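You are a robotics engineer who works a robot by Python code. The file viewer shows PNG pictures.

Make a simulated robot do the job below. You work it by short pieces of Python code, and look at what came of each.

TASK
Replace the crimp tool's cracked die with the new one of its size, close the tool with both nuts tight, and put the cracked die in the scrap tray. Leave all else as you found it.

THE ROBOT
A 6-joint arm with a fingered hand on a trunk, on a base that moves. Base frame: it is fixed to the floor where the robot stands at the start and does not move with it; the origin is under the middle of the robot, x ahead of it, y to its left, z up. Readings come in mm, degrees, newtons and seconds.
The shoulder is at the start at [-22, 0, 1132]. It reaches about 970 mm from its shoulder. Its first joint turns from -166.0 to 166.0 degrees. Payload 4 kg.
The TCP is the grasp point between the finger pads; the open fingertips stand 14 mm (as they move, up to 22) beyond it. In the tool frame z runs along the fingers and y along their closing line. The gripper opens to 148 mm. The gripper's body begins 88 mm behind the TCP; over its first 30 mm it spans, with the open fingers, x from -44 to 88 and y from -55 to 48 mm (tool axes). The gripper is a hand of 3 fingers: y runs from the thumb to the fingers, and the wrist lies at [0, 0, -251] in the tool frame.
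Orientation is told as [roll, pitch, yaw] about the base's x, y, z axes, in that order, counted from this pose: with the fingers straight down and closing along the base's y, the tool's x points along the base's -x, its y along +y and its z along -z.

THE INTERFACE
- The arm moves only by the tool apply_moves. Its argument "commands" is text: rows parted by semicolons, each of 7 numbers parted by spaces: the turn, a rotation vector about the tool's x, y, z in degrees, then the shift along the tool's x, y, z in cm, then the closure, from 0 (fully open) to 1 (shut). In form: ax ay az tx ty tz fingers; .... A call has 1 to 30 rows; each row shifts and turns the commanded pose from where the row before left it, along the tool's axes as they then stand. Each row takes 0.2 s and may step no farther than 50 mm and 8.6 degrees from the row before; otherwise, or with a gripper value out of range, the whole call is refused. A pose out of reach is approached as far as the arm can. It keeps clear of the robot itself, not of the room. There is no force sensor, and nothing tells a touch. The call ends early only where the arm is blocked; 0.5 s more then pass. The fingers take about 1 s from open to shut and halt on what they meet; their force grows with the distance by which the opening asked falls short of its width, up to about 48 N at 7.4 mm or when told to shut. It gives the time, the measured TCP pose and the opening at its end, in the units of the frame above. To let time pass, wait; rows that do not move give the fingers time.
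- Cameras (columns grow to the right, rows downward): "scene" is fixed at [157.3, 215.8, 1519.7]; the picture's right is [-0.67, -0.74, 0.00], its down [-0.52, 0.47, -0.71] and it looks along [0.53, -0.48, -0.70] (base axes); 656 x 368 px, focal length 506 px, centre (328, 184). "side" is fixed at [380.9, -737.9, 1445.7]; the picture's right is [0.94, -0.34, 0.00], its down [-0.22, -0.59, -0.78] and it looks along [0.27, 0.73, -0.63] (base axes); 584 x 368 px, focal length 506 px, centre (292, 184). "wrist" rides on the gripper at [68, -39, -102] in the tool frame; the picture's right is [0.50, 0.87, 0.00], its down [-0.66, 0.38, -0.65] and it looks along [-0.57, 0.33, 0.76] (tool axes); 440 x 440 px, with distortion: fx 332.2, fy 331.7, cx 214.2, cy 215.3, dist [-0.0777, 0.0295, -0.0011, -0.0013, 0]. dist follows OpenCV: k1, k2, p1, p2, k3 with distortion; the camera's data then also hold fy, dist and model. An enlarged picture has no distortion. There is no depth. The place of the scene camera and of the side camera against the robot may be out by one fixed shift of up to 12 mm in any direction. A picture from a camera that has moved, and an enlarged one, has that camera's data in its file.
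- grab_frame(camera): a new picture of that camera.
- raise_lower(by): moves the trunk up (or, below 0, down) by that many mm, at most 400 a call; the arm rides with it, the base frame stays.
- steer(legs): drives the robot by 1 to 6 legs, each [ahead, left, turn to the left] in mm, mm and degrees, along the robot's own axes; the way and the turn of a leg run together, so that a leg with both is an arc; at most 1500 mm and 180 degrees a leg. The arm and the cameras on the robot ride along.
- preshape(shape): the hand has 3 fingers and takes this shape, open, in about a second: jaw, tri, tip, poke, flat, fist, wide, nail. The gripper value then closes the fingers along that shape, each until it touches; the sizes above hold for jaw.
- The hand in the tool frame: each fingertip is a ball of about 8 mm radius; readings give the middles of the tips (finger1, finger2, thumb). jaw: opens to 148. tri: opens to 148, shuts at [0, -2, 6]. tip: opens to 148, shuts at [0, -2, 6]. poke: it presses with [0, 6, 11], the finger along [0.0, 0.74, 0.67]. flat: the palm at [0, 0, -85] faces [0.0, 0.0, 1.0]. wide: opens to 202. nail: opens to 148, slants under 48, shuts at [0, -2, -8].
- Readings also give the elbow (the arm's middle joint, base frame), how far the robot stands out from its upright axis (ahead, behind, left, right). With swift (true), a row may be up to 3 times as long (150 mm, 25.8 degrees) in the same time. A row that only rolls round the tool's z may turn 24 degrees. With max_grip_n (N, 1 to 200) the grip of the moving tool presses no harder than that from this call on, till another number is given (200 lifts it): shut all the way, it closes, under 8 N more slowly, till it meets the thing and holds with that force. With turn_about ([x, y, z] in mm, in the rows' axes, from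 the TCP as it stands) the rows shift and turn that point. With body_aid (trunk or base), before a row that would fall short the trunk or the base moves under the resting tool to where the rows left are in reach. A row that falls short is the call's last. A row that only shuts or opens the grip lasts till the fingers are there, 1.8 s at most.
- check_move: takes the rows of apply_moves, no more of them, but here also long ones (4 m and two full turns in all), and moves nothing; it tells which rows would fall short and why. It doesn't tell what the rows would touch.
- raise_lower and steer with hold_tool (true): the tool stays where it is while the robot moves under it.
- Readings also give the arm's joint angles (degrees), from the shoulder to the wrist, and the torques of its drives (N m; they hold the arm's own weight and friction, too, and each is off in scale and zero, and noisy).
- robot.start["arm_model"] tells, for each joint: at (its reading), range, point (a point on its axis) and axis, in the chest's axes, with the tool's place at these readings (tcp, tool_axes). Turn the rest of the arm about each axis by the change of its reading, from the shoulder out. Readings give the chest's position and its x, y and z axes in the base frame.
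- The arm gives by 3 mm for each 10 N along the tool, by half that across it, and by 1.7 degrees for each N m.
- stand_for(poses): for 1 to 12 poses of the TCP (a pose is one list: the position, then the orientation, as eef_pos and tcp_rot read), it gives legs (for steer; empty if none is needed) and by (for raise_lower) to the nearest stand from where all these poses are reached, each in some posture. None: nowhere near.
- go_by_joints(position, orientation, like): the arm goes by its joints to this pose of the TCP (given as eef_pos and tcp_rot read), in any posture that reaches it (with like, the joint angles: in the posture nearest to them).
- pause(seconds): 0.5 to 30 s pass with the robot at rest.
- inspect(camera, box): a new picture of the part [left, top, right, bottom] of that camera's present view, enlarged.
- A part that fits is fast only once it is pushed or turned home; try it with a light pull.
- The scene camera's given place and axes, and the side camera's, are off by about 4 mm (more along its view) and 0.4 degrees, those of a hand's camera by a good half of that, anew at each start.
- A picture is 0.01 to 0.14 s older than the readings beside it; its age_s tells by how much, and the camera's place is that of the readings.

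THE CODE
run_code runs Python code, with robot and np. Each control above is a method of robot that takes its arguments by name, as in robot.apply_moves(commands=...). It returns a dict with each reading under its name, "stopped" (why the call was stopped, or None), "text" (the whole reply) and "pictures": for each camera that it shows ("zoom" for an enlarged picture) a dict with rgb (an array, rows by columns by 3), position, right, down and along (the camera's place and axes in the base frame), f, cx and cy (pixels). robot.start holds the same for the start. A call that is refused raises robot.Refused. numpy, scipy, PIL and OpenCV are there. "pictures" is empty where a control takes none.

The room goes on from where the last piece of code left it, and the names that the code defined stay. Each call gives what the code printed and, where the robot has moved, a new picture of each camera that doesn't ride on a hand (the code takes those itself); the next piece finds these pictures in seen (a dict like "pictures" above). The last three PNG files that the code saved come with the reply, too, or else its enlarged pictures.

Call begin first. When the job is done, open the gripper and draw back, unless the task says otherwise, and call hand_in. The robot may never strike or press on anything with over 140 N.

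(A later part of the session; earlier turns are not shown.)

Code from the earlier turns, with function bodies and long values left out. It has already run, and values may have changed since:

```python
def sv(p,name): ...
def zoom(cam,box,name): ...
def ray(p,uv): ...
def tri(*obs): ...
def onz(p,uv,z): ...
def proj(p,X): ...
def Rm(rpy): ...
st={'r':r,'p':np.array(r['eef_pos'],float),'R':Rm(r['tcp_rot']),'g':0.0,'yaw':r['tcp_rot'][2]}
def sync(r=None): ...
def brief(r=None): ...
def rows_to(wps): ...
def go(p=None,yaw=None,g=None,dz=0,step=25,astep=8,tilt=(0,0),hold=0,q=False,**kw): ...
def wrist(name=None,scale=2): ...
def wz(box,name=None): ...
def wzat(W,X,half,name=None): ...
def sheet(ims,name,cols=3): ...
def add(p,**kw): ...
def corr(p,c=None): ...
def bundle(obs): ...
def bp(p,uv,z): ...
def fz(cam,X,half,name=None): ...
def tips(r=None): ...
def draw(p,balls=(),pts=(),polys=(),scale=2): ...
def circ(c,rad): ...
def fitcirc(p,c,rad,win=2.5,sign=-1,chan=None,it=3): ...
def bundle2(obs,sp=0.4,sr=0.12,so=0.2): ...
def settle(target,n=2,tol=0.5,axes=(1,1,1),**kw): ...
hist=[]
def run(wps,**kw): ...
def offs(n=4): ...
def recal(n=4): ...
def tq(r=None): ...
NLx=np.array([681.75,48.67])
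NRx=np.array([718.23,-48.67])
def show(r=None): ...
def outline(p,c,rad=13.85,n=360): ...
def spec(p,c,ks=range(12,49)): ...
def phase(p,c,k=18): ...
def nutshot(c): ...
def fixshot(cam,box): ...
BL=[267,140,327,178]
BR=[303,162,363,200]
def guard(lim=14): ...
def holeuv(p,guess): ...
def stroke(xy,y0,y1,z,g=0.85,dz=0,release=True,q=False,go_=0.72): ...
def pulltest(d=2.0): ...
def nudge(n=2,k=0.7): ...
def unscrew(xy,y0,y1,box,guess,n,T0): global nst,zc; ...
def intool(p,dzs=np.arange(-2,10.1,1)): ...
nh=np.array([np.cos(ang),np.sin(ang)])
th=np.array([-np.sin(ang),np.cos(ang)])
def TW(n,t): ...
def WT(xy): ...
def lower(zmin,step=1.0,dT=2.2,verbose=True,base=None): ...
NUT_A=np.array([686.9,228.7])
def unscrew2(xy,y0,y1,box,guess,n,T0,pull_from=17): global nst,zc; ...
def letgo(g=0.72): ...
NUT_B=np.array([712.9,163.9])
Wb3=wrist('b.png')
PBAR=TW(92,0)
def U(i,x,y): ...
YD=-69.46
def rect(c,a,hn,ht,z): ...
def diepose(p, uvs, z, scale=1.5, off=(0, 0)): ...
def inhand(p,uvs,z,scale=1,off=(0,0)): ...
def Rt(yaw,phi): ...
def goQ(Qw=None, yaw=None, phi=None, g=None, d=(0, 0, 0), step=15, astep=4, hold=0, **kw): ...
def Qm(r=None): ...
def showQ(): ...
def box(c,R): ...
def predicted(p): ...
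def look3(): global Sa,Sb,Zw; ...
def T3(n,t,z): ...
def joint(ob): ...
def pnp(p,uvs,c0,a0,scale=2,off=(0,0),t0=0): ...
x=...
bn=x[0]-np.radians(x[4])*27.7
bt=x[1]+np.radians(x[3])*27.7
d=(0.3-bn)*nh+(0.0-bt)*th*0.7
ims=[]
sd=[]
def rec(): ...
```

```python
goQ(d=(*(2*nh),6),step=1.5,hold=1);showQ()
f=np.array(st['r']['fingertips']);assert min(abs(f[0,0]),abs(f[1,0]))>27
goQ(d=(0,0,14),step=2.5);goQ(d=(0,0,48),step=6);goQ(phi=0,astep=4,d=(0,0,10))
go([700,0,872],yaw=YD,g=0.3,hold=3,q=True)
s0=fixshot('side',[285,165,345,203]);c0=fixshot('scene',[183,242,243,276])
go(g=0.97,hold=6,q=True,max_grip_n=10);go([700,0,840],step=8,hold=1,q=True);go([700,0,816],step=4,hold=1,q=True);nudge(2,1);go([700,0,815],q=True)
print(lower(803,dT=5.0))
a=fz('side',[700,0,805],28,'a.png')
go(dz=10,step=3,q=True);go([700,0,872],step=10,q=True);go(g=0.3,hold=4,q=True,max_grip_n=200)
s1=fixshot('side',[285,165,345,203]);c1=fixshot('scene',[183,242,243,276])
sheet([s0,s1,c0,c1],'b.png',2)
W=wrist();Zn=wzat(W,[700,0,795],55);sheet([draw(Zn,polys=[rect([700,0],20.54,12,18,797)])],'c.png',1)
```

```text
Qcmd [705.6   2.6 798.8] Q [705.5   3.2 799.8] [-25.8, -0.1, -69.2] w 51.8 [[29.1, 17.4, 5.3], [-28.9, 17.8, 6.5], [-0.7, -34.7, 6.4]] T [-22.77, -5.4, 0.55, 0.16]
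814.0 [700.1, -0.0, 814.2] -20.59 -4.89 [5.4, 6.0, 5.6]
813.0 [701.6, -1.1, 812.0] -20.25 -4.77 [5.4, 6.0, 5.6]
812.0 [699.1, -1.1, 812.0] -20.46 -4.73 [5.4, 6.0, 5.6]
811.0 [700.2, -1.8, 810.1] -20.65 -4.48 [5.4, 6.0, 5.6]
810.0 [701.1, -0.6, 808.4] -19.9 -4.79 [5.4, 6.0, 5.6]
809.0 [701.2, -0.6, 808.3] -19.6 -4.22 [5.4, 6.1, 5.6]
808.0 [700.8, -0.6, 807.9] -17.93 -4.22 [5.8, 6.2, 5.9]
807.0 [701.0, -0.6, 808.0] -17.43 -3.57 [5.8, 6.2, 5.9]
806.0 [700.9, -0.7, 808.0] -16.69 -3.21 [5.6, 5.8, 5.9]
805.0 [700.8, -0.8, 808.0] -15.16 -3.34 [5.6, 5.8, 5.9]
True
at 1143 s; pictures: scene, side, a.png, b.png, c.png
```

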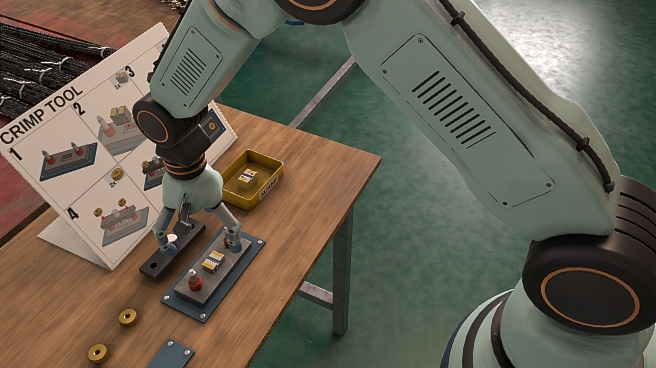

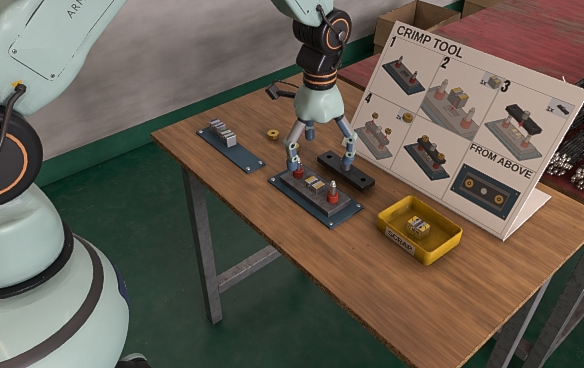

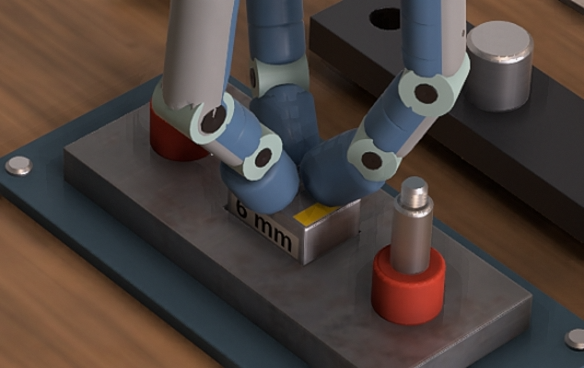

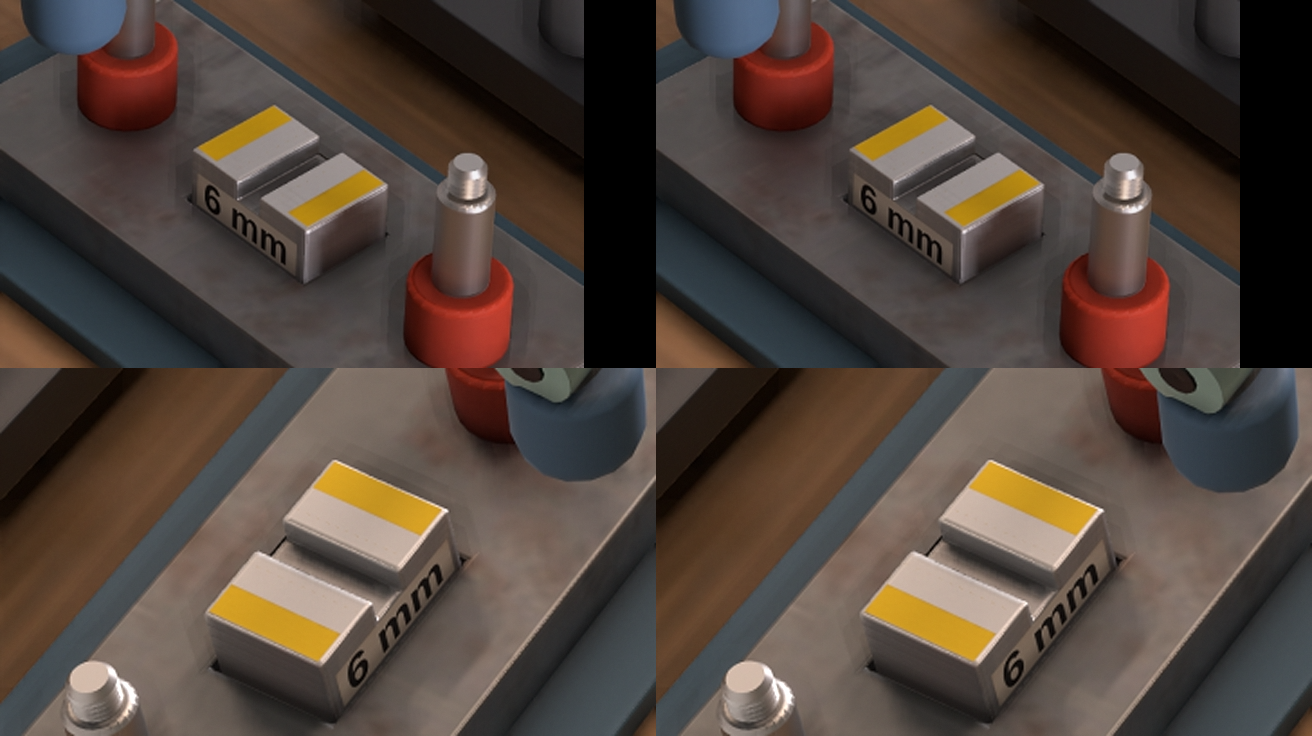

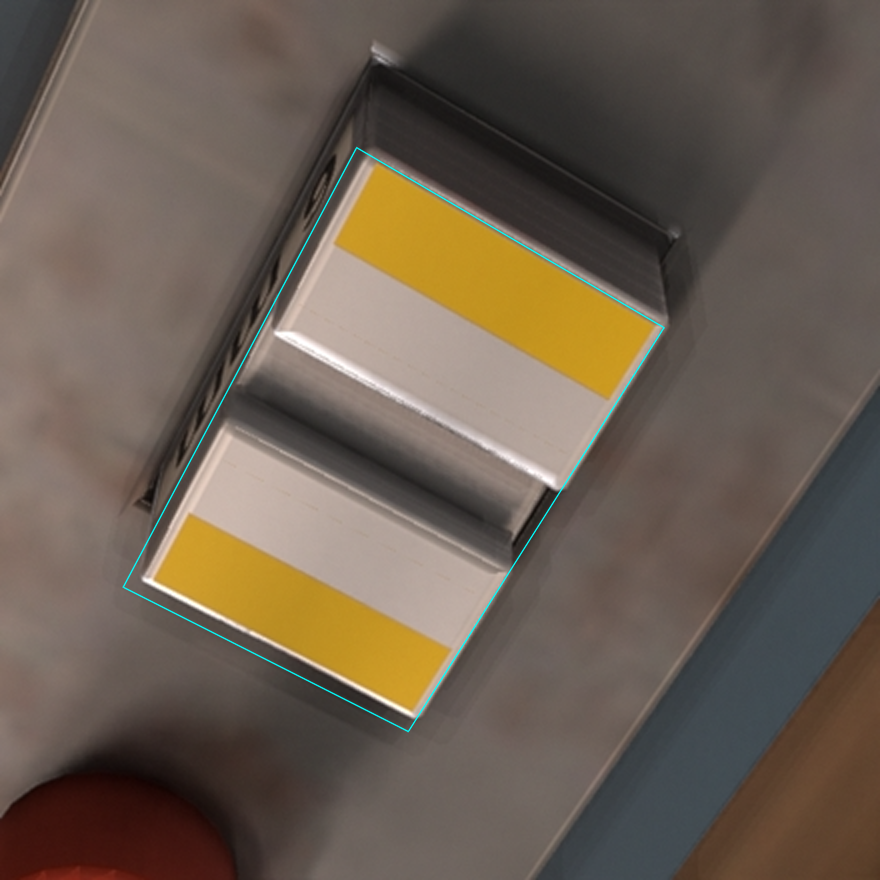

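```python
go([*(PBAR-10*nh),862],yaw=YD,g=0.5,hold=2,q=True);Wa=wrist()
KB=np.array([*PBAR,807.5]);za=[wzat(Wa,X,45) for X in(T3(92,52,786),KB,T3(92,-52,786))]
go([*(PBAR-10*nh),862],yaw=-10,hold=2,q=True);Wb=wrist();zb=[wzat(Wb,X,45) for X in(T3(92,52,786),KB,T3(92,-52,786))]
sheet(za+zb,'a.png');sheet([Wa,Wb],'b.png',2)
```

```text
at 1147 s; pictures: scene, side, a.png, b.png
```

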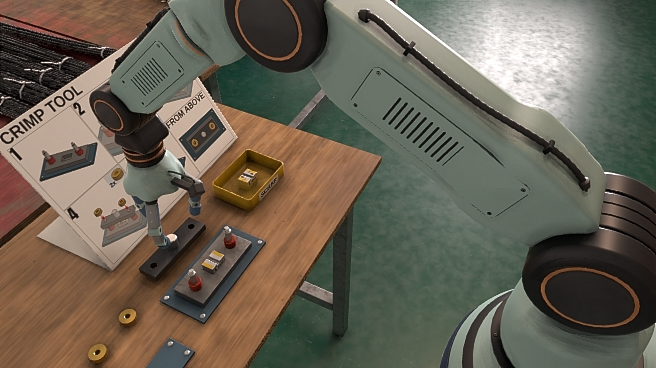

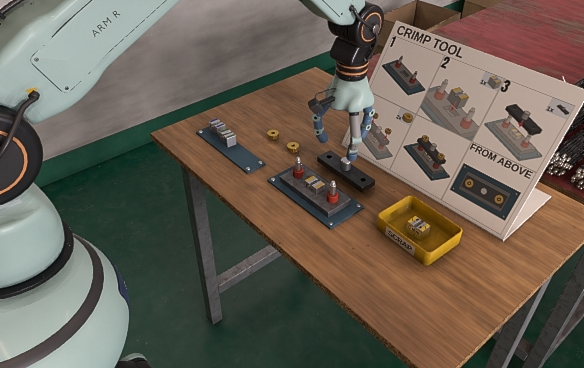

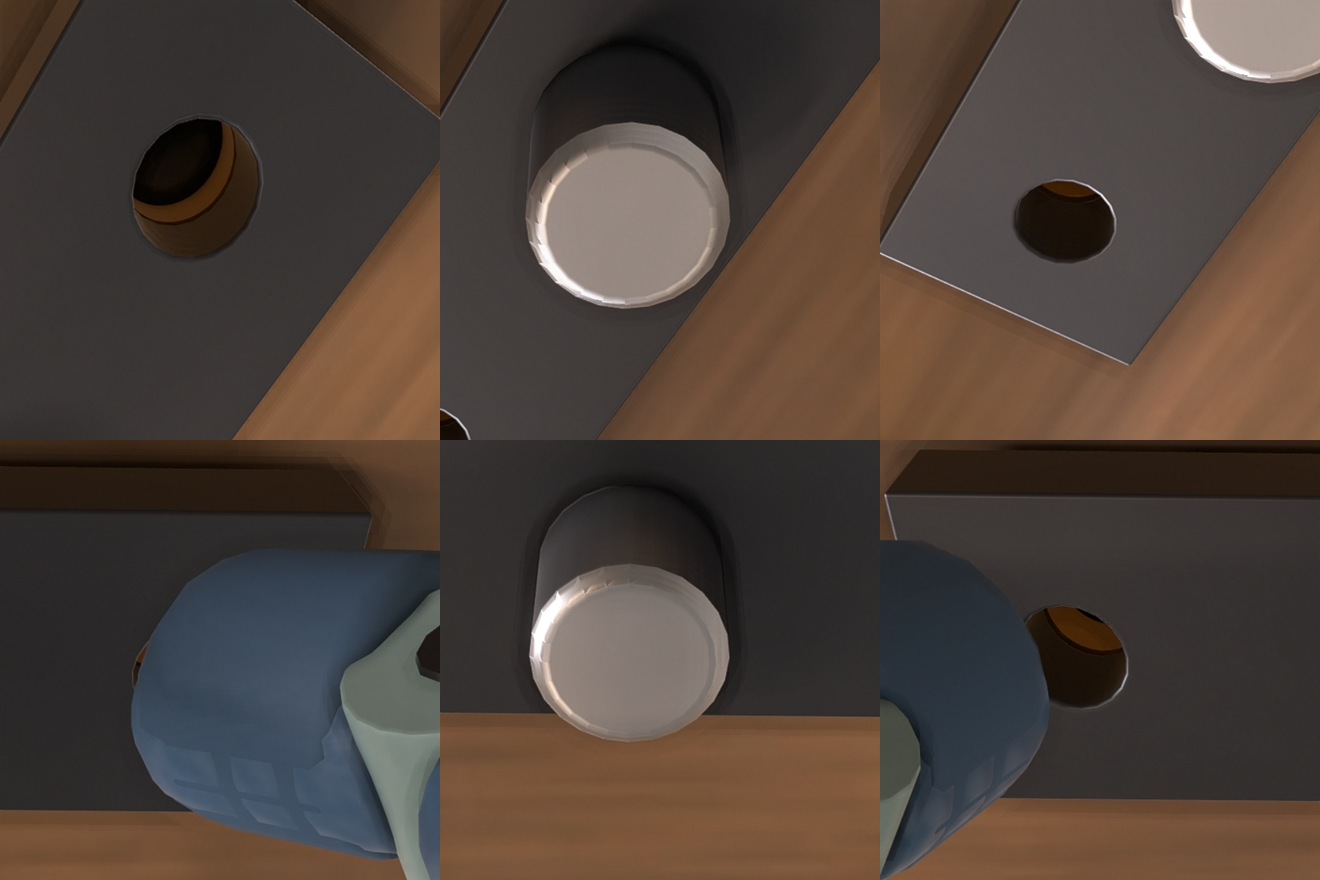

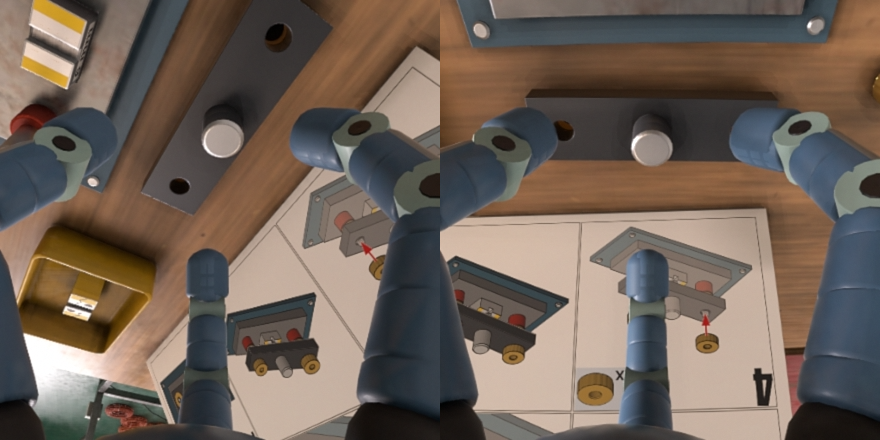

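```python
hL=bp(za[0],(197,187),785.5);hR=bp(za[2],(185,221),785.5);k1=bp(za[1],(188,225),807.5);k2=bp(zb[1],(190,222),807.5)
print(WT(hL),WT(hR),np.linalg.norm(hL-hR),WT(k1),WT(k2),tri((corr(za[1]),(188,225)),(corr(zb[1]),(190,222))))
ba=np.degrees(np.arctan2(*(hL-hR)[[1,0]]))-90;print(ba)
KB=(k1+k2+hL+hR)[:2]/4
go([*KB,850],yaw=ba-90,g=0.76,hold=3,q=True);hist.clear()
for z in(842,835,829): go([*KB,z],hold=1,q=True)
recal(3)
go([*KB,812],yaw=ba-90,step=5,q=True);go([*KB,801],step=3,hold=1,q=True);show()
go(g=0.895,hold=5,q=True);show()
for i in range(3): go(dz=3,step=1.5,hold=1,q=True);show()
Wc=wrist()
go([None,None,880],step=5,hold=1,q=True);go([700,0,880],yaw=YD,step=6,hold=1,q=True);hist.clear()
for z in(878,876,874): go([700,0,z],hold=1,q=True)
recal(3);go([700,0,874],yaw=YD,hold=1,q=True);show()
Wd=wrist();sheet([Wb3,Wc,Wd],'b.png')
a=fz('side',[700,0,830],36);b=fz('scene',[700,0,830],48);sheet([draw(a)],'a.png',1);sheet([draw(b)],'c.png',1)
```

```text
[93.802 52.397] [ 91.319 -52.316] 104.74253013108627 [92.499 -0.06 ] [92.182  0.534] (array([786.08 ,  32.692, 808.152]), [0.26, 0.26])
19.1815159212686
recal [ 1.642 -0.2   -0.267] [-0.509  0.247 -0.083]
cmd [786.5  32.6 801. ] -70.8 | [784.6, 32.1, 800.7] [-0.1, 0.0, -71.0] w 35.6 [[21.6, 13.0, 6.0], [-23.0, 12.8, 6.0], [-0.3, -26.3, 6.8]] T2,4,6,7 [-23.48, -5.66, 0.02, 0.15]
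cmd [786.5  32.6 801. ] -70.8 | [785.3, 31.8, 799.5] [0.0, 0.0, -70.8] w 22.2 [[13.7, 6.8, 4.2], [-12.9, 6.5, 4.5], [0.1, -16.5, 4.5]] T2,4,6,7 [-27.57, -6.57, 0.16, 0.18]
cmd [786.5  32.6 804. ] -70.8 | [786.1, 32.4, 801.3] [0.0, -0.1, -70.9] w 22.2 [[13.9, 8.4, 4.9], [-12.9, 6.5, 4.5], [0.1, -16.5, 4.5]] T2,4,6,7 [-28.75, -8.13, 0.17, 0.11]
cmd [786.5  32.6 807. ] -70.8 | [786.2, 31.8, 804.3] [0.0, -0.1, -70.9] w 22.2 [[13.9, 8.4, 4.9], [-12.9, 6.5, 4.5], [-0.3, -14.1, 2.6]] T2,4,6,7 [-27.17, -8.2, 0.08, 0.11]
cmd [786.5  32.6 810. ] -70.8 | [785.8, 32.7, 810.6] [0.0, -0.1, -70.9] w 22.2 [[13.9, 8.4, 4.9], [-12.9, 6.5, 4.5], [-0.3, -14.1, 2.6]] T2,4,6,7 [-27.97, -8.12, 0.15, 0.14]
recal [-0.2    0.533 -1.333] [-0.094 -0.035 -0.44 ]
cmd [700.   0. 874.] -69.5 | [699.3, -1.2, 873.8] [0.1, -0.1, -69.4] w 22.1 [[13.9, 8.4, 4.9], [-11.3, 6.4, 4.4], [-0.3, -14.1, 2.6]] T2,4,6,7 [-23.82, -6.36, 0.05, 0.15]
at 1168 s; pictures: scene, side, b.png, a.png, c.png
```

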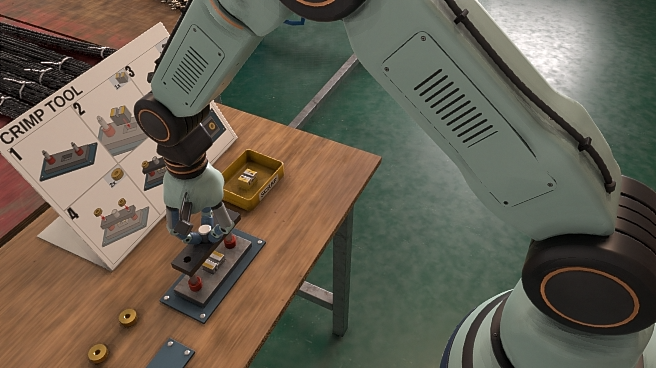

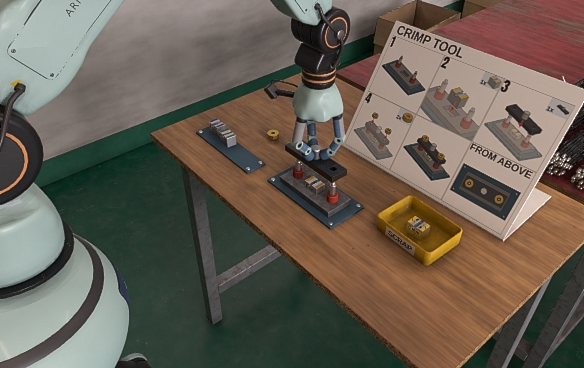

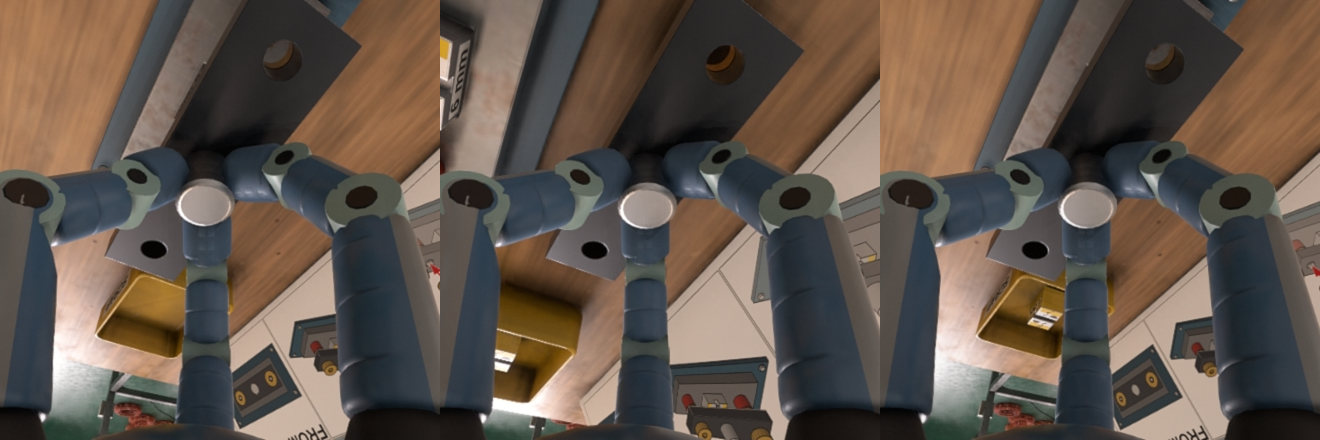

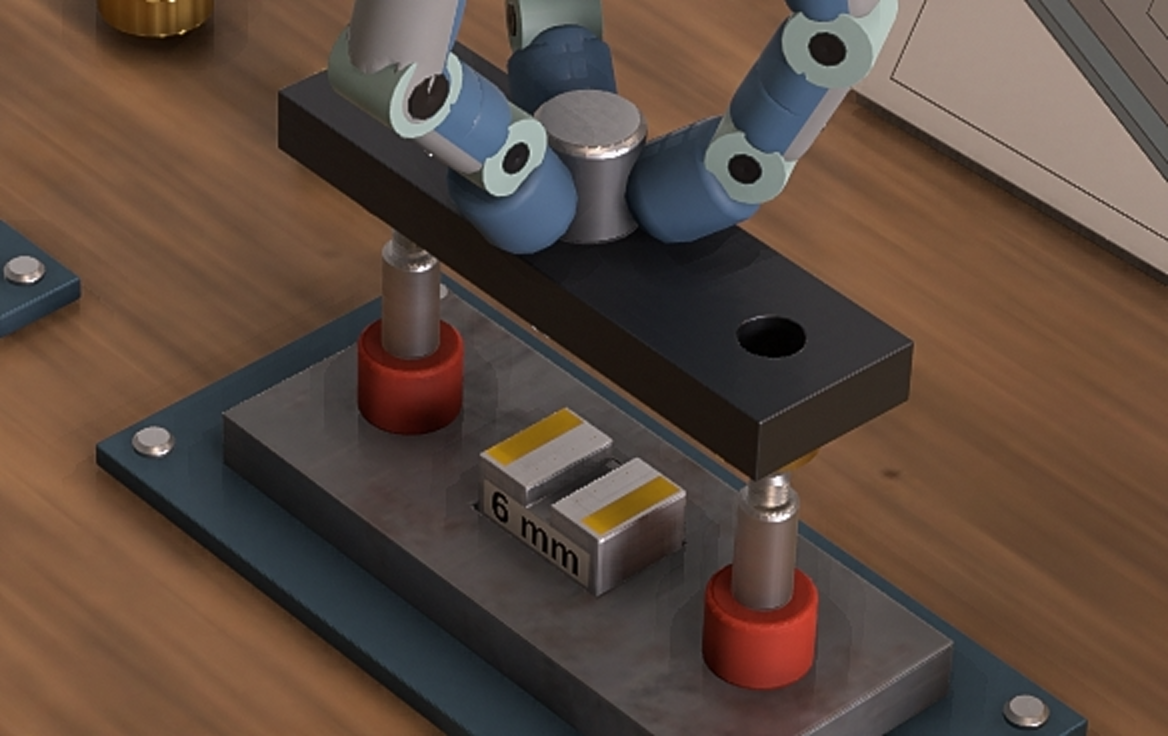

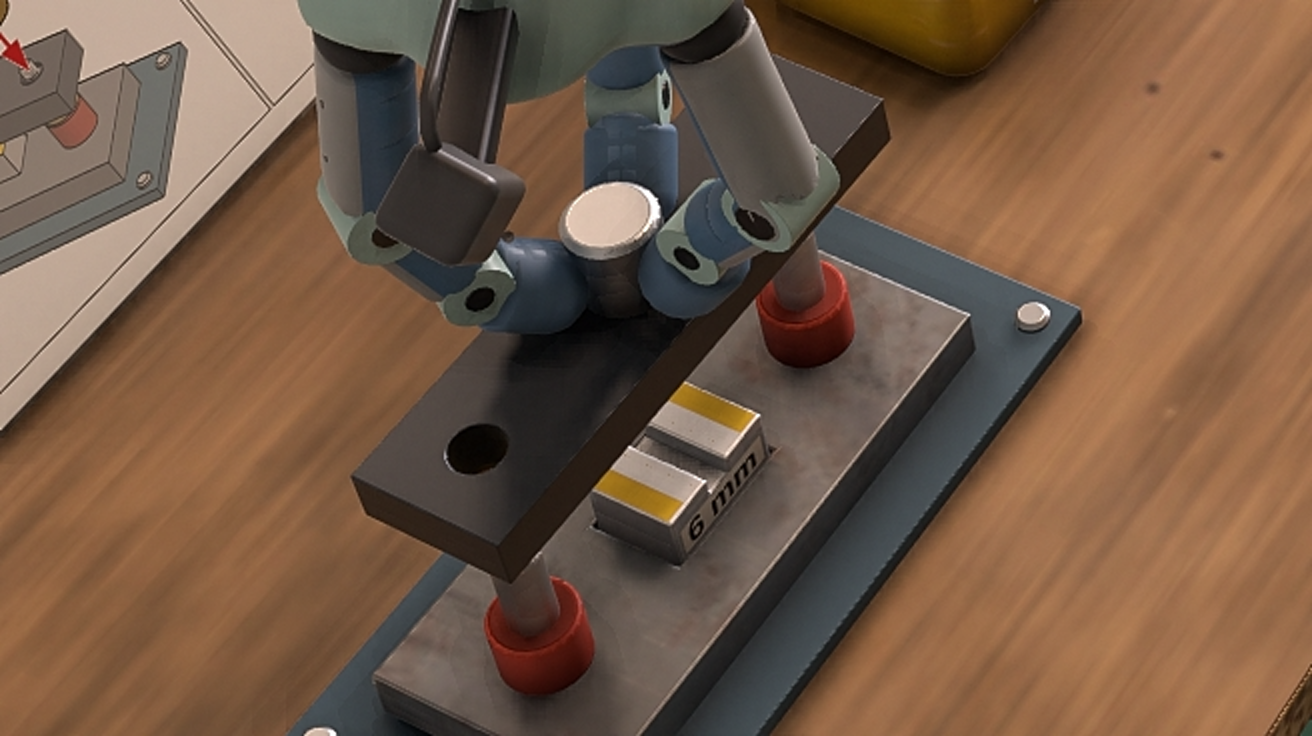

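```python
go([699.8,0,870],q=True,step=2,hold=1);show()
for i in range(14):
    go(dz=-1.5,q=True,hold=1);r=st['r'];print(round(st['p'][2],1),r['eef_pos'],r['tcp_rot'],[tq()[j] for j in(1,3,5,6)])
    if tq()[1]>-21.3: break
We=wrist('b.png')
a=fz('side',[700,0,820],36);b=fz('scene',[700,0,820],48);sheet([a,b],'a.png',2)
```

```text
cmd [699.8   0.  870. ] -69.5 | [697.9, -1.0, 870.0] [0.0, -0.1, -69.4] w 22.1 [[13.9, 8.4, 4.9], [-11.3, 6.4, 4.4], [-0.3, -14.1, 2.6]] T2,4,6,7 [-23.35, -6.76, 0.04, 0.13]
868.5 [698.6, -1.9, 868.8] [0.0, -0.1, -69.4] [-23.41, -6.72, -0.04, 0.23]
867.0 [698.8, -1.8, 868.6] [0.0, -0.1, -69.4] [-23.27, -7.29, 0.04, 0.21]
865.5 [698.6, -0.2, 867.9] [0.0, -0.1, -69.4] [-23.16, -6.8, 0.02, 0.09]
864.0 [698.7, -1.2, 865.1] [0.0, -0.1, -69.4] [-23.07, -6.74, 0.06, 0.17]
862.5 [698.7, 0.0, 863.4] [0.0, -0.1, -69.2] [-23.49, -6.61, 0.11, 0.14]
861.0 [698.9, -1.1, 862.1] [0.1, -0.1, -69.4] [-23.55, -6.75, 0.14, 0.14]
859.5 [698.7, -0.7, 860.7] [0.1, -0.1, -69.4] [-23.45, -6.76, 0.14, 0.19]
858.0 [700.3, -0.6, 858.0] [0.1, -0.1, -69.4] [-23.03, -6.85, 0.13, 0.09]
856.5 [699.6, -1.3, 857.4] [0.1, 0.1, -69.3] [-21.92, -5.92, 0.45, 0.38]
855.0 [699.9, -1.0, 855.2] [0.1, 0.2, -69.3] [-22.43, -5.26, 0.49, 0.2]
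853.5 [700.2, -0.8, 854.0] [0.0, 0.4, -69.3] [-23.64, -6.35, 0.41, 0.15]
852.0 [700.6, -0.4, 853.2] [0.0, 0.1, -69.1] [-22.81, -6.64, 0.48, 0.24]
850.5 [700.2, -0.4, 852.9] [0.1, 0.1, -69.1] [-22.63, -5.51, 0.73, 0.24]
849.0 [699.3, -0.7, 850.8] [0.1, 0.1, -69.1] [-22.87, -5.33, 0.71, 0.19]
at 1180 s; pictures: scene, side, b.png, a.png
```

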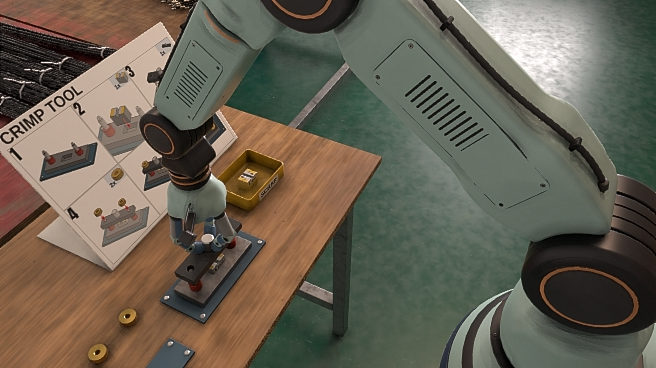

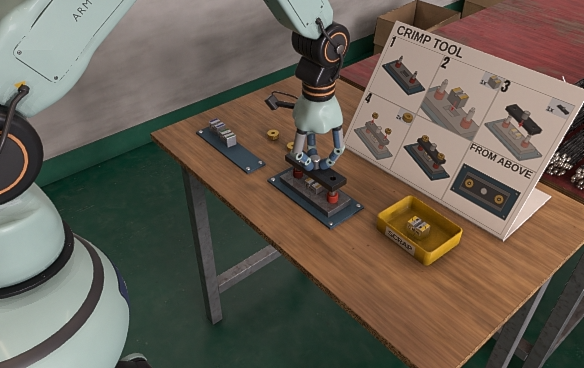

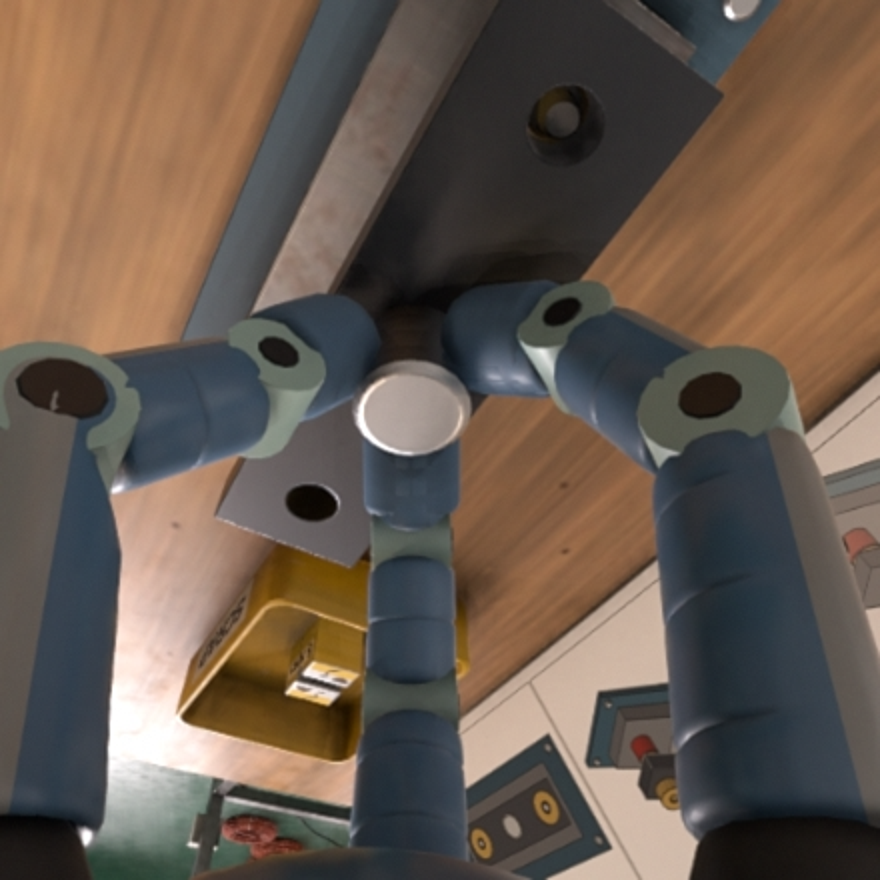

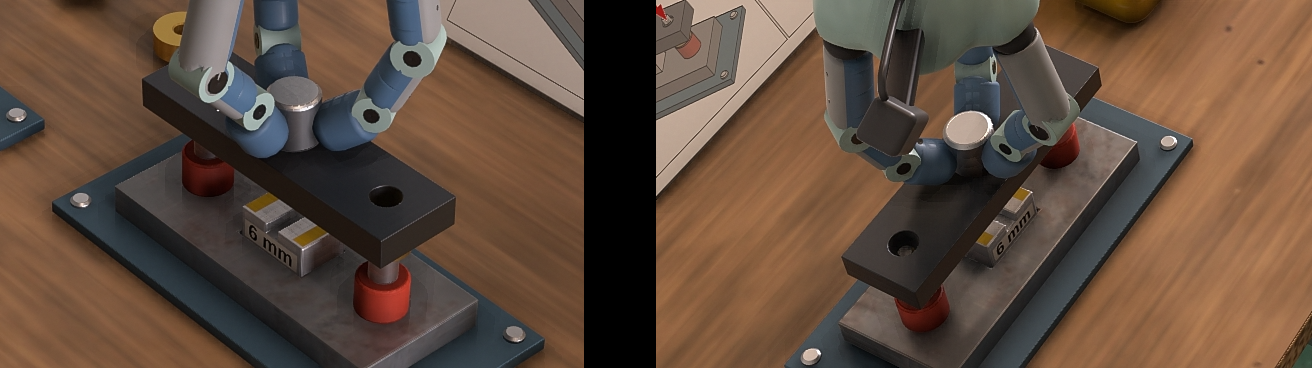

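```python
import inspect as _i
show()
print(st)
```

```text
cmd [699.8   0.  849. ] -69.5 | [699.3, -0.7, 850.8] [0.1, 0.1, -69.1] w 21.8 [[13.9, 7.5, 5.5], [-11.3, 6.4, 4.4], [-0.2, -15.0, 3.9]] T2,4,6,7 [-22.87, -5.33, 0.71, 0.19]
{'r': {'stopped': None, 'text': "time: 1180.3\neef_pos: [699.3, -0.7, 850.8]\ntcp_rot: [0.1, 0.1, -69.1]\nwidth: 21.8\nshape: tri\nfingertips: [[13.9, 7.5, 5.5], [-11.3, 6.4, 4.4], [-0.2, -15.0, 3.9]]\njoint angles: [0.2, 39.2, 0.0, 98.7, 0.5, 34.8, -1.1]\njoint torques: [2.33, -22.87, 0.59, -5.33, 0.08, 0.71, 0.19]\nelbow: [485.0, -81.0, 1365.8]\njoints allow a turn about the tool's z of: [170.0, -170.0]\ntrunk travel left (down, up): [-281.0, 36.0]\nrobot x, y, heading: [227.3, -173.1, 20.3]\nstands out: [553.0, 273.0, 366.0, 260.0]\nchest position: [176.4, -194.5, 1136.9]\nchest axes: [[0.9302, 0.3446, -0.1261], [-0.3474, 0.9377, 0.0], [0.1183, 0.0439, 0.992]]", 'time': 1180.3, 'eef_pos': [699.3, -0.7, 850.8], 'tcp_rot': [0.1, 0.1, -69.1], 'width': 21.8, 'shape': 'tri', 'fingertips': [[13.9, 7.5, 5.5], [-11.3, 6.4, 4.4], [-0.2, -15.0, 3.9]], 'joint angles': [0.2, 39.2, 0.0, 98.7, 0.5, 34.8, -1.1], 'joint torques': [2.33, -22.87, 0.59, -5.33, 0.08, 0.71, 0.19], 'elbow': [485.0, -81.0, 1365.8], "joints allow a turn about the tool's z of": [170.0, -170.0], 'trunk travel left (down, up)': [-281.0, 36.0], 'robot x, y, heading': [227.3, -173.1, 20.3], 'stands out': [553.0, 273.0, 366.0, 260.0], 'chest position': [176.4, -194.5, 1136.9], 'chest axes': [[0.9302, 0.3446, -0.1261], [-0.3474, 0.9377, 0.0], [0.1183, 0.0439, 0.992]], 'pictures': {}}, 'p': array([699.8,   0. , 849. ]), 'R': array([[-0.351,  0.936,  0.   ],
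       [ 0.936,  0.351,  0.   ],
       [ 0.   ,  0.   , -1.   ]]), 'g': 0.895, 'yaw': np.float64(-69.46), 'phi': 0}
at 1180 s; pictures: none, as the robot has not moved
```

```python
go([700.1,0,848],q=True,hold=1);show()
print(lower(832,step=1.0,dT=3.5,base=-23.3))
show()
a=fz('side',[700,0,825],40,'a.png')
b=fz('scene',[700,0,825],40,'b.png')
```

```text
cmd [700.1   0.  848. ] -69.5 | [698.7, -0.4, 848.1] [0.0, 0.2, -69.1] w 21.1 [[13.9, 7.5, 5.5], [-11.3, 6.4, 4.4], [0.6, -16.2, 4.8]] T2,4,6,7 [-23.54, -5.96, 0.39, 0.23]
847.0 [698.7, -0.9, 847.5] -23.64 -5.55 [5.5, 3.9, 4.8]
846.0 [698.6, -1.3, 847.3] -23.15 -5.83 [5.5, 4.4, 4.8]
845.0 [700.5, -0.6, 845.3] -23.25 -6.16 [5.5, 4.6, 4.8]
844.0 [700.0, 0.2, 844.1] -23.22 -5.43 [5.5, 4.6, 4.8]
843.0 [700.4, -0.3, 843.7] -23.12 -5.52 [5.5, 4.6, 4.8]
842.0 [699.5, -0.7, 841.9] -22.85 -5.68 [5.0, 4.6, 4.8]
841.0 [699.4, -1.1, 840.8] -22.8 -5.61 [4.9, 4.6, 4.8]
840.0 [699.0, -0.2, 840.0] -23.3 -5.88 [5.2, 4.6, 4.8]
839.0 [698.9, -0.5, 839.8] -22.66 -5.57 [5.2, 4.6, 3.2]
838.0 [699.1, -1.4, 838.7] -22.66 -4.19 [5.2, 4.6, 4.1]
837.0 [700.1, -1.6, 836.4] -23.04 -5.03 [5.2, 4.6, 3.7]
836.0 [699.2, -1.2, 835.6] -22.19 -5.44 [5.2, 4.6, 3.7]
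835.0 [699.2, -1.3, 835.4] -21.62 -4.35 [5.2, 4.6, 3.7]
834.0 [699.1, -1.2, 835.3] -20.28 -3.89 [5.2, 4.6, 3.7]
833.0 [699.2, -1.2, 835.3] -19.66 -3.29 [5.2, 4.6, 3.7]
True
cmd [700.1   0.  833. ] -69.5 | [699.2, -1.2, 835.3] [0.1, 0.2, -69.1] w 21.5 [[14.2, 8.7, 5.2], [-12.6, 7.2, 4.6], [-0.4, -14.7, 3.7]] T2,4,6,7 [-19.66, -3.29, 0.84, 0.25]
at 1195 s; pictures: scene, side, a.png, b.png
```

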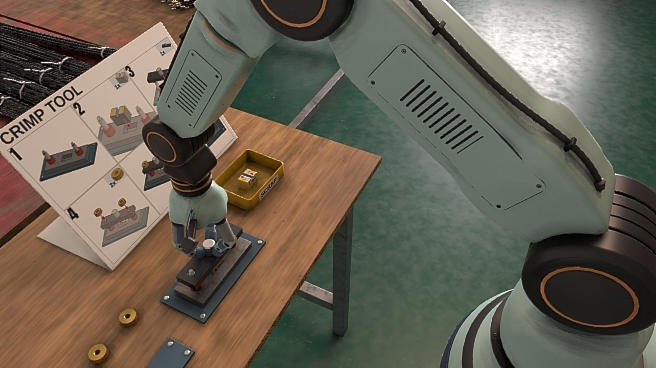

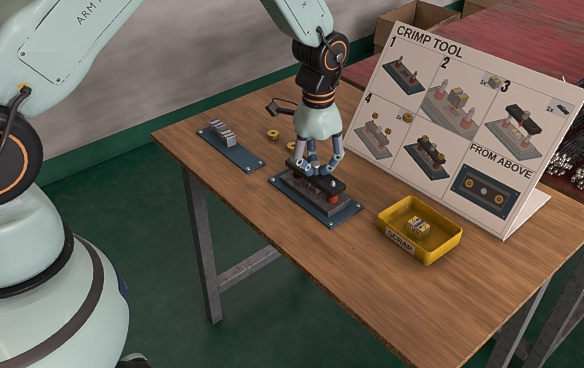

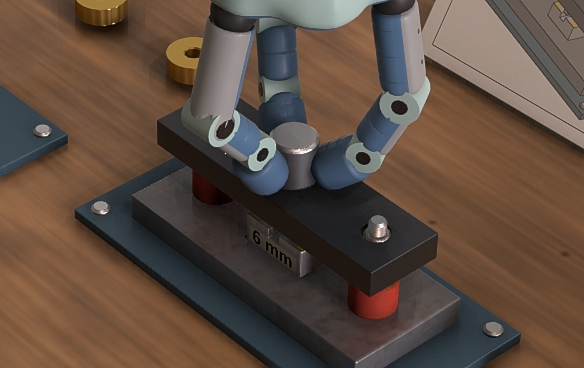

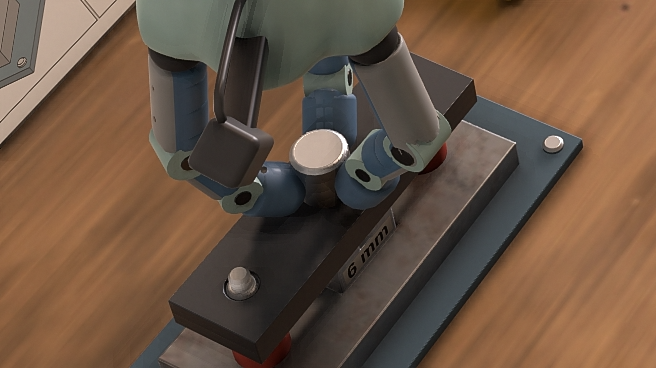

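```python
go([None,None,835.2],q=True,hold=1);show()
go(g=0.86,hold=3,q=True);show()
go(g=0.82,hold=3,q=True);show()
letgo(0.76);show()
```

```text
cmd [700.1   0.  835.2] -69.5 | [699.0, -1.3, 835.4] [0.0, 0.2, -69.1] w 21.5 [[14.2, 8.7, 5.2], [-12.6, 7.2, 4.6], [-0.8, -15.0, 3.4]] T2,4,6,7 [-21.89, -4.25, 0.99, 0.34]
cmd [700.1   0.  835.2] -69.5 | [699.0, -0.4, 836.9] [0.0, 0.3, -69.2] w 21.5 [[15.5, 9.5, 5.5], [-14.5, 9.0, 5.9], [0.6, -15.3, 4.3]] T2,4,6,7 [-17.77, -3.65, 0.56, 0.15]
cmd [700.1   0.  835.2] -69.5 | [700.0, -1.1, 836.0] [0.0, 0.3, -69.2] w 26.1 [[14.8, 9.2, 5.1], [-15.0, 7.8, 5.0], [-0.1, -18.0, 3.9]] T2,4,6,7 [-19.31, -3.69, 0.99, 0.13]
cmd [700.1   0.  835.2] -69.5 | [698.4, -1.3, 835.2] [0.0, 0.3, -69.2] w 36.0 [[21.5, 13.1, 6.0], [-22.1, 13.5, 6.0], [-0.2, -24.6, 6.2]] T2,4,6,7 [-20.2, -5.1, 0.01, 0.17]
at 1201 s; pictures: scene, side
```

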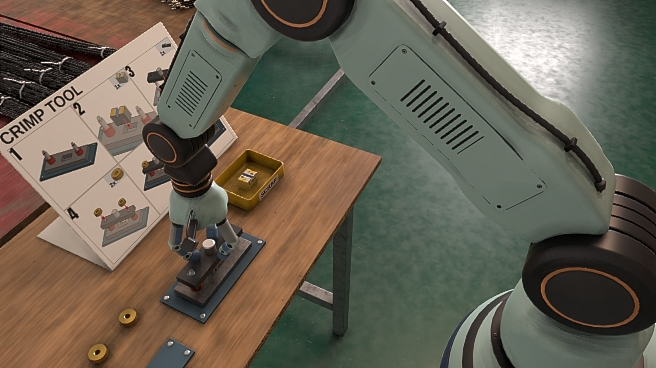

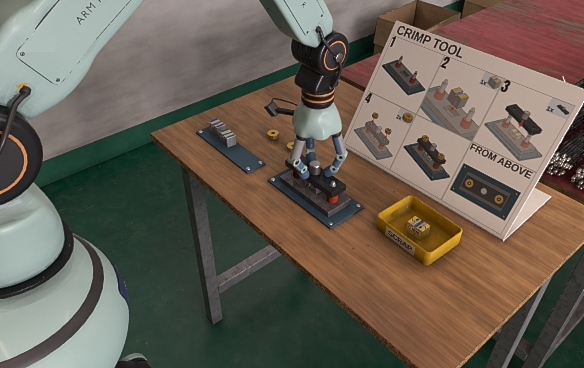

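```python
go(dz=6,q=True);show()
go([None,None,880],q=True,step=12);show()
for k in range(3): go(dz=1 if k%2==0 else -1,q=True)
print(offs(4))
a=fz('side',[700,0,815],40,'a.png')
b=fz('scene',[700,0,815],45,'b.png')
W=wrist('c.png')
```

```text
cmd [700.1   0.  841.2] -69.5 | [698.9, -0.1, 840.2] [0.0, 0.3, -69.2] w 36.0 [[21.5, 13.1, 6.0], [-22.1, 13.5, 6.0], [-0.2, -24.6, 6.2]] T2,4,6,7 [-19.94, -5.24, 0.1, 0.11]
cmd [700.1   0.  880. ] -69.5 | [699.9, -1.0, 880.1] [-0.1, 0.3, -69.2] w 36.0 [[21.5, 13.1, 6.0], [-22.1, 13.5, 6.0], [-0.2, -24.6, 6.2]] T2,4,6,7 [-19.18, -5.74, 0.14, 0.2]
(array([-0.3 , -1.  , -0.25]), array([0.272, 0.129, 0.26 ]))
at 1204 s; pictures: scene, side, a.png, b.png, c.png
```

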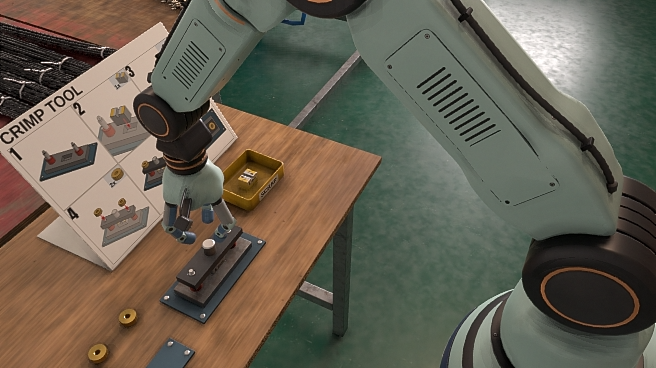

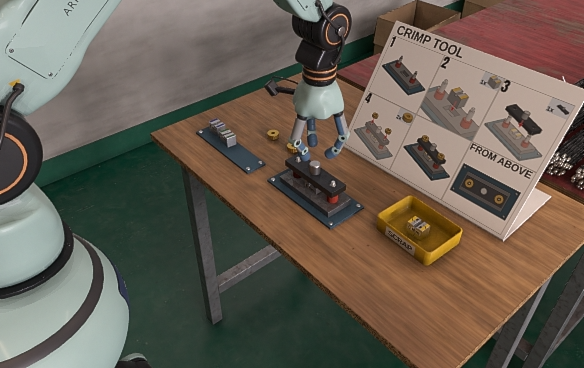

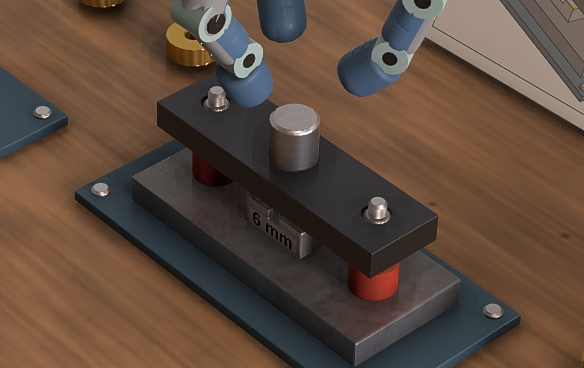

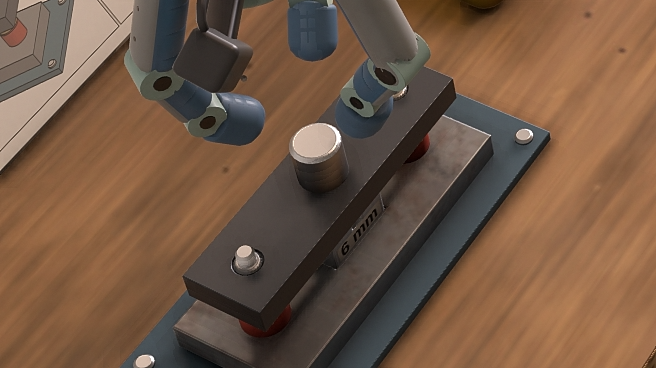

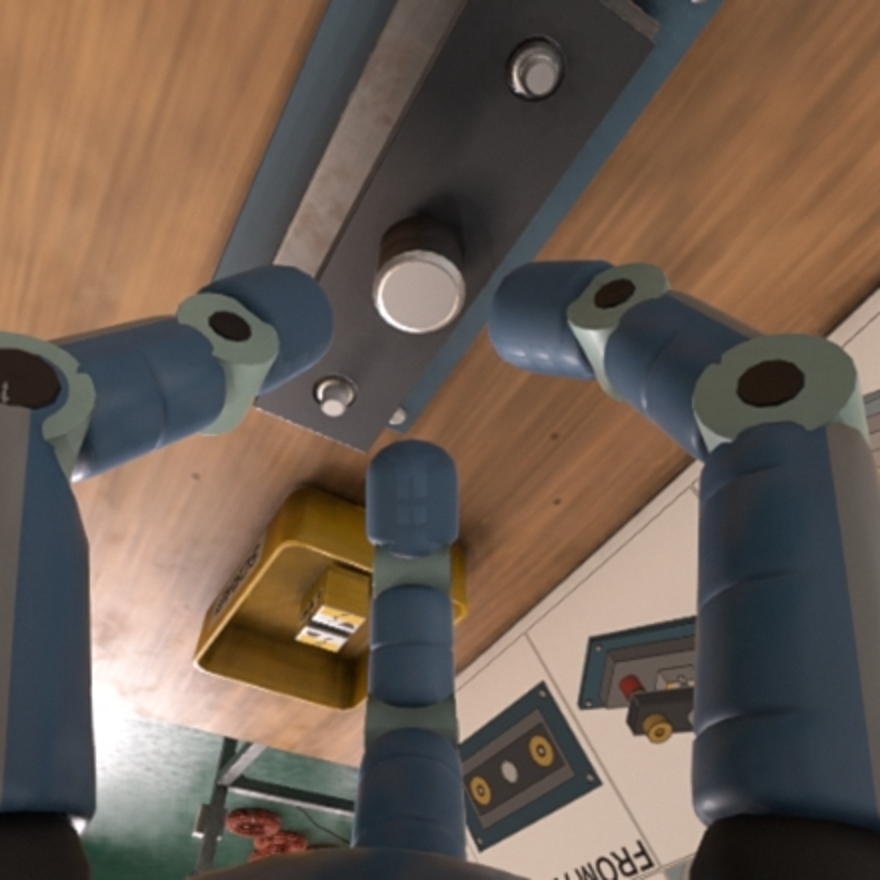

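```python
recal(4)
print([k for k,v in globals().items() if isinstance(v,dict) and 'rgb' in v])
print(NUT_A,NUT_B,NLx,NRx,BL,BR)
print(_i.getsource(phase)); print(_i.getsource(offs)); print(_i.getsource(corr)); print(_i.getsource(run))
go([*NUT_A[:2],880],yaw=-40,g=0.72,q=True)
go([*NUT_A[:2],800],q=True,hold=2);show()
W=wrist('c.png')
p=wzat(W,[*NUT_A[:2],774.5],55,'a.png')
print(fitcirc(p,[*NUT_A[:2],774.5],13.85,2.5))
```

```text
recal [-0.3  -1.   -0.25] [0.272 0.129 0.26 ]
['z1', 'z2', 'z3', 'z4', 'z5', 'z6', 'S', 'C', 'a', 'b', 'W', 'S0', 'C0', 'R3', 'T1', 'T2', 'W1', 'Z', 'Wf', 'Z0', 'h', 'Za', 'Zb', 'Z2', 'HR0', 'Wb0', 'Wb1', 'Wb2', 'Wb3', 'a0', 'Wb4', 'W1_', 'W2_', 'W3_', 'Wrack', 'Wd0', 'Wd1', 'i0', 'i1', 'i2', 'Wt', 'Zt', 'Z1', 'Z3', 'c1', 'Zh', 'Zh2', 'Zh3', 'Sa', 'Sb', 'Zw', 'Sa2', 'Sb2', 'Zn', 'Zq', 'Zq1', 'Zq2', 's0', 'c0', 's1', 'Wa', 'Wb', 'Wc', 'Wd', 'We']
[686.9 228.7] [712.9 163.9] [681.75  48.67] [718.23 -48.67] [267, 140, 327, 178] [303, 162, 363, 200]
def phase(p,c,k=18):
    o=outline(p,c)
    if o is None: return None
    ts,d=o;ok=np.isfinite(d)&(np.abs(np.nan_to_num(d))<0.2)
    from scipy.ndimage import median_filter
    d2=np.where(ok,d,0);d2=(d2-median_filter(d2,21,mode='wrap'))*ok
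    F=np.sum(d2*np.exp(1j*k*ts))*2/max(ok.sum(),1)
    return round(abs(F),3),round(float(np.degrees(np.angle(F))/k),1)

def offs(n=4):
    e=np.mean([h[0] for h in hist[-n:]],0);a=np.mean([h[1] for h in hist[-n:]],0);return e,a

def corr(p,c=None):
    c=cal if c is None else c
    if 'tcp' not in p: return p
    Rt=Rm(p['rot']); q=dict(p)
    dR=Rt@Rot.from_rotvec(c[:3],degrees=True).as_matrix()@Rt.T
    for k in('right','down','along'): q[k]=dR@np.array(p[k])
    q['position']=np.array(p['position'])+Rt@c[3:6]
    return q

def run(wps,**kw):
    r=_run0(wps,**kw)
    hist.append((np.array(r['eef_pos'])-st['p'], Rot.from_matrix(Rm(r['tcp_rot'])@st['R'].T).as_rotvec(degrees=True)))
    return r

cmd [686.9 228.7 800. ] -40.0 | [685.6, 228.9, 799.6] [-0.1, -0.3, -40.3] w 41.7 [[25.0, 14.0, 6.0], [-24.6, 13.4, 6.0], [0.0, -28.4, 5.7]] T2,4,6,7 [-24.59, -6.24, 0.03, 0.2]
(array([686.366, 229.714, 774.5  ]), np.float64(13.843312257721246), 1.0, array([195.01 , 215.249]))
at 1208 s; pictures: scene, side, c.png, a.png
```

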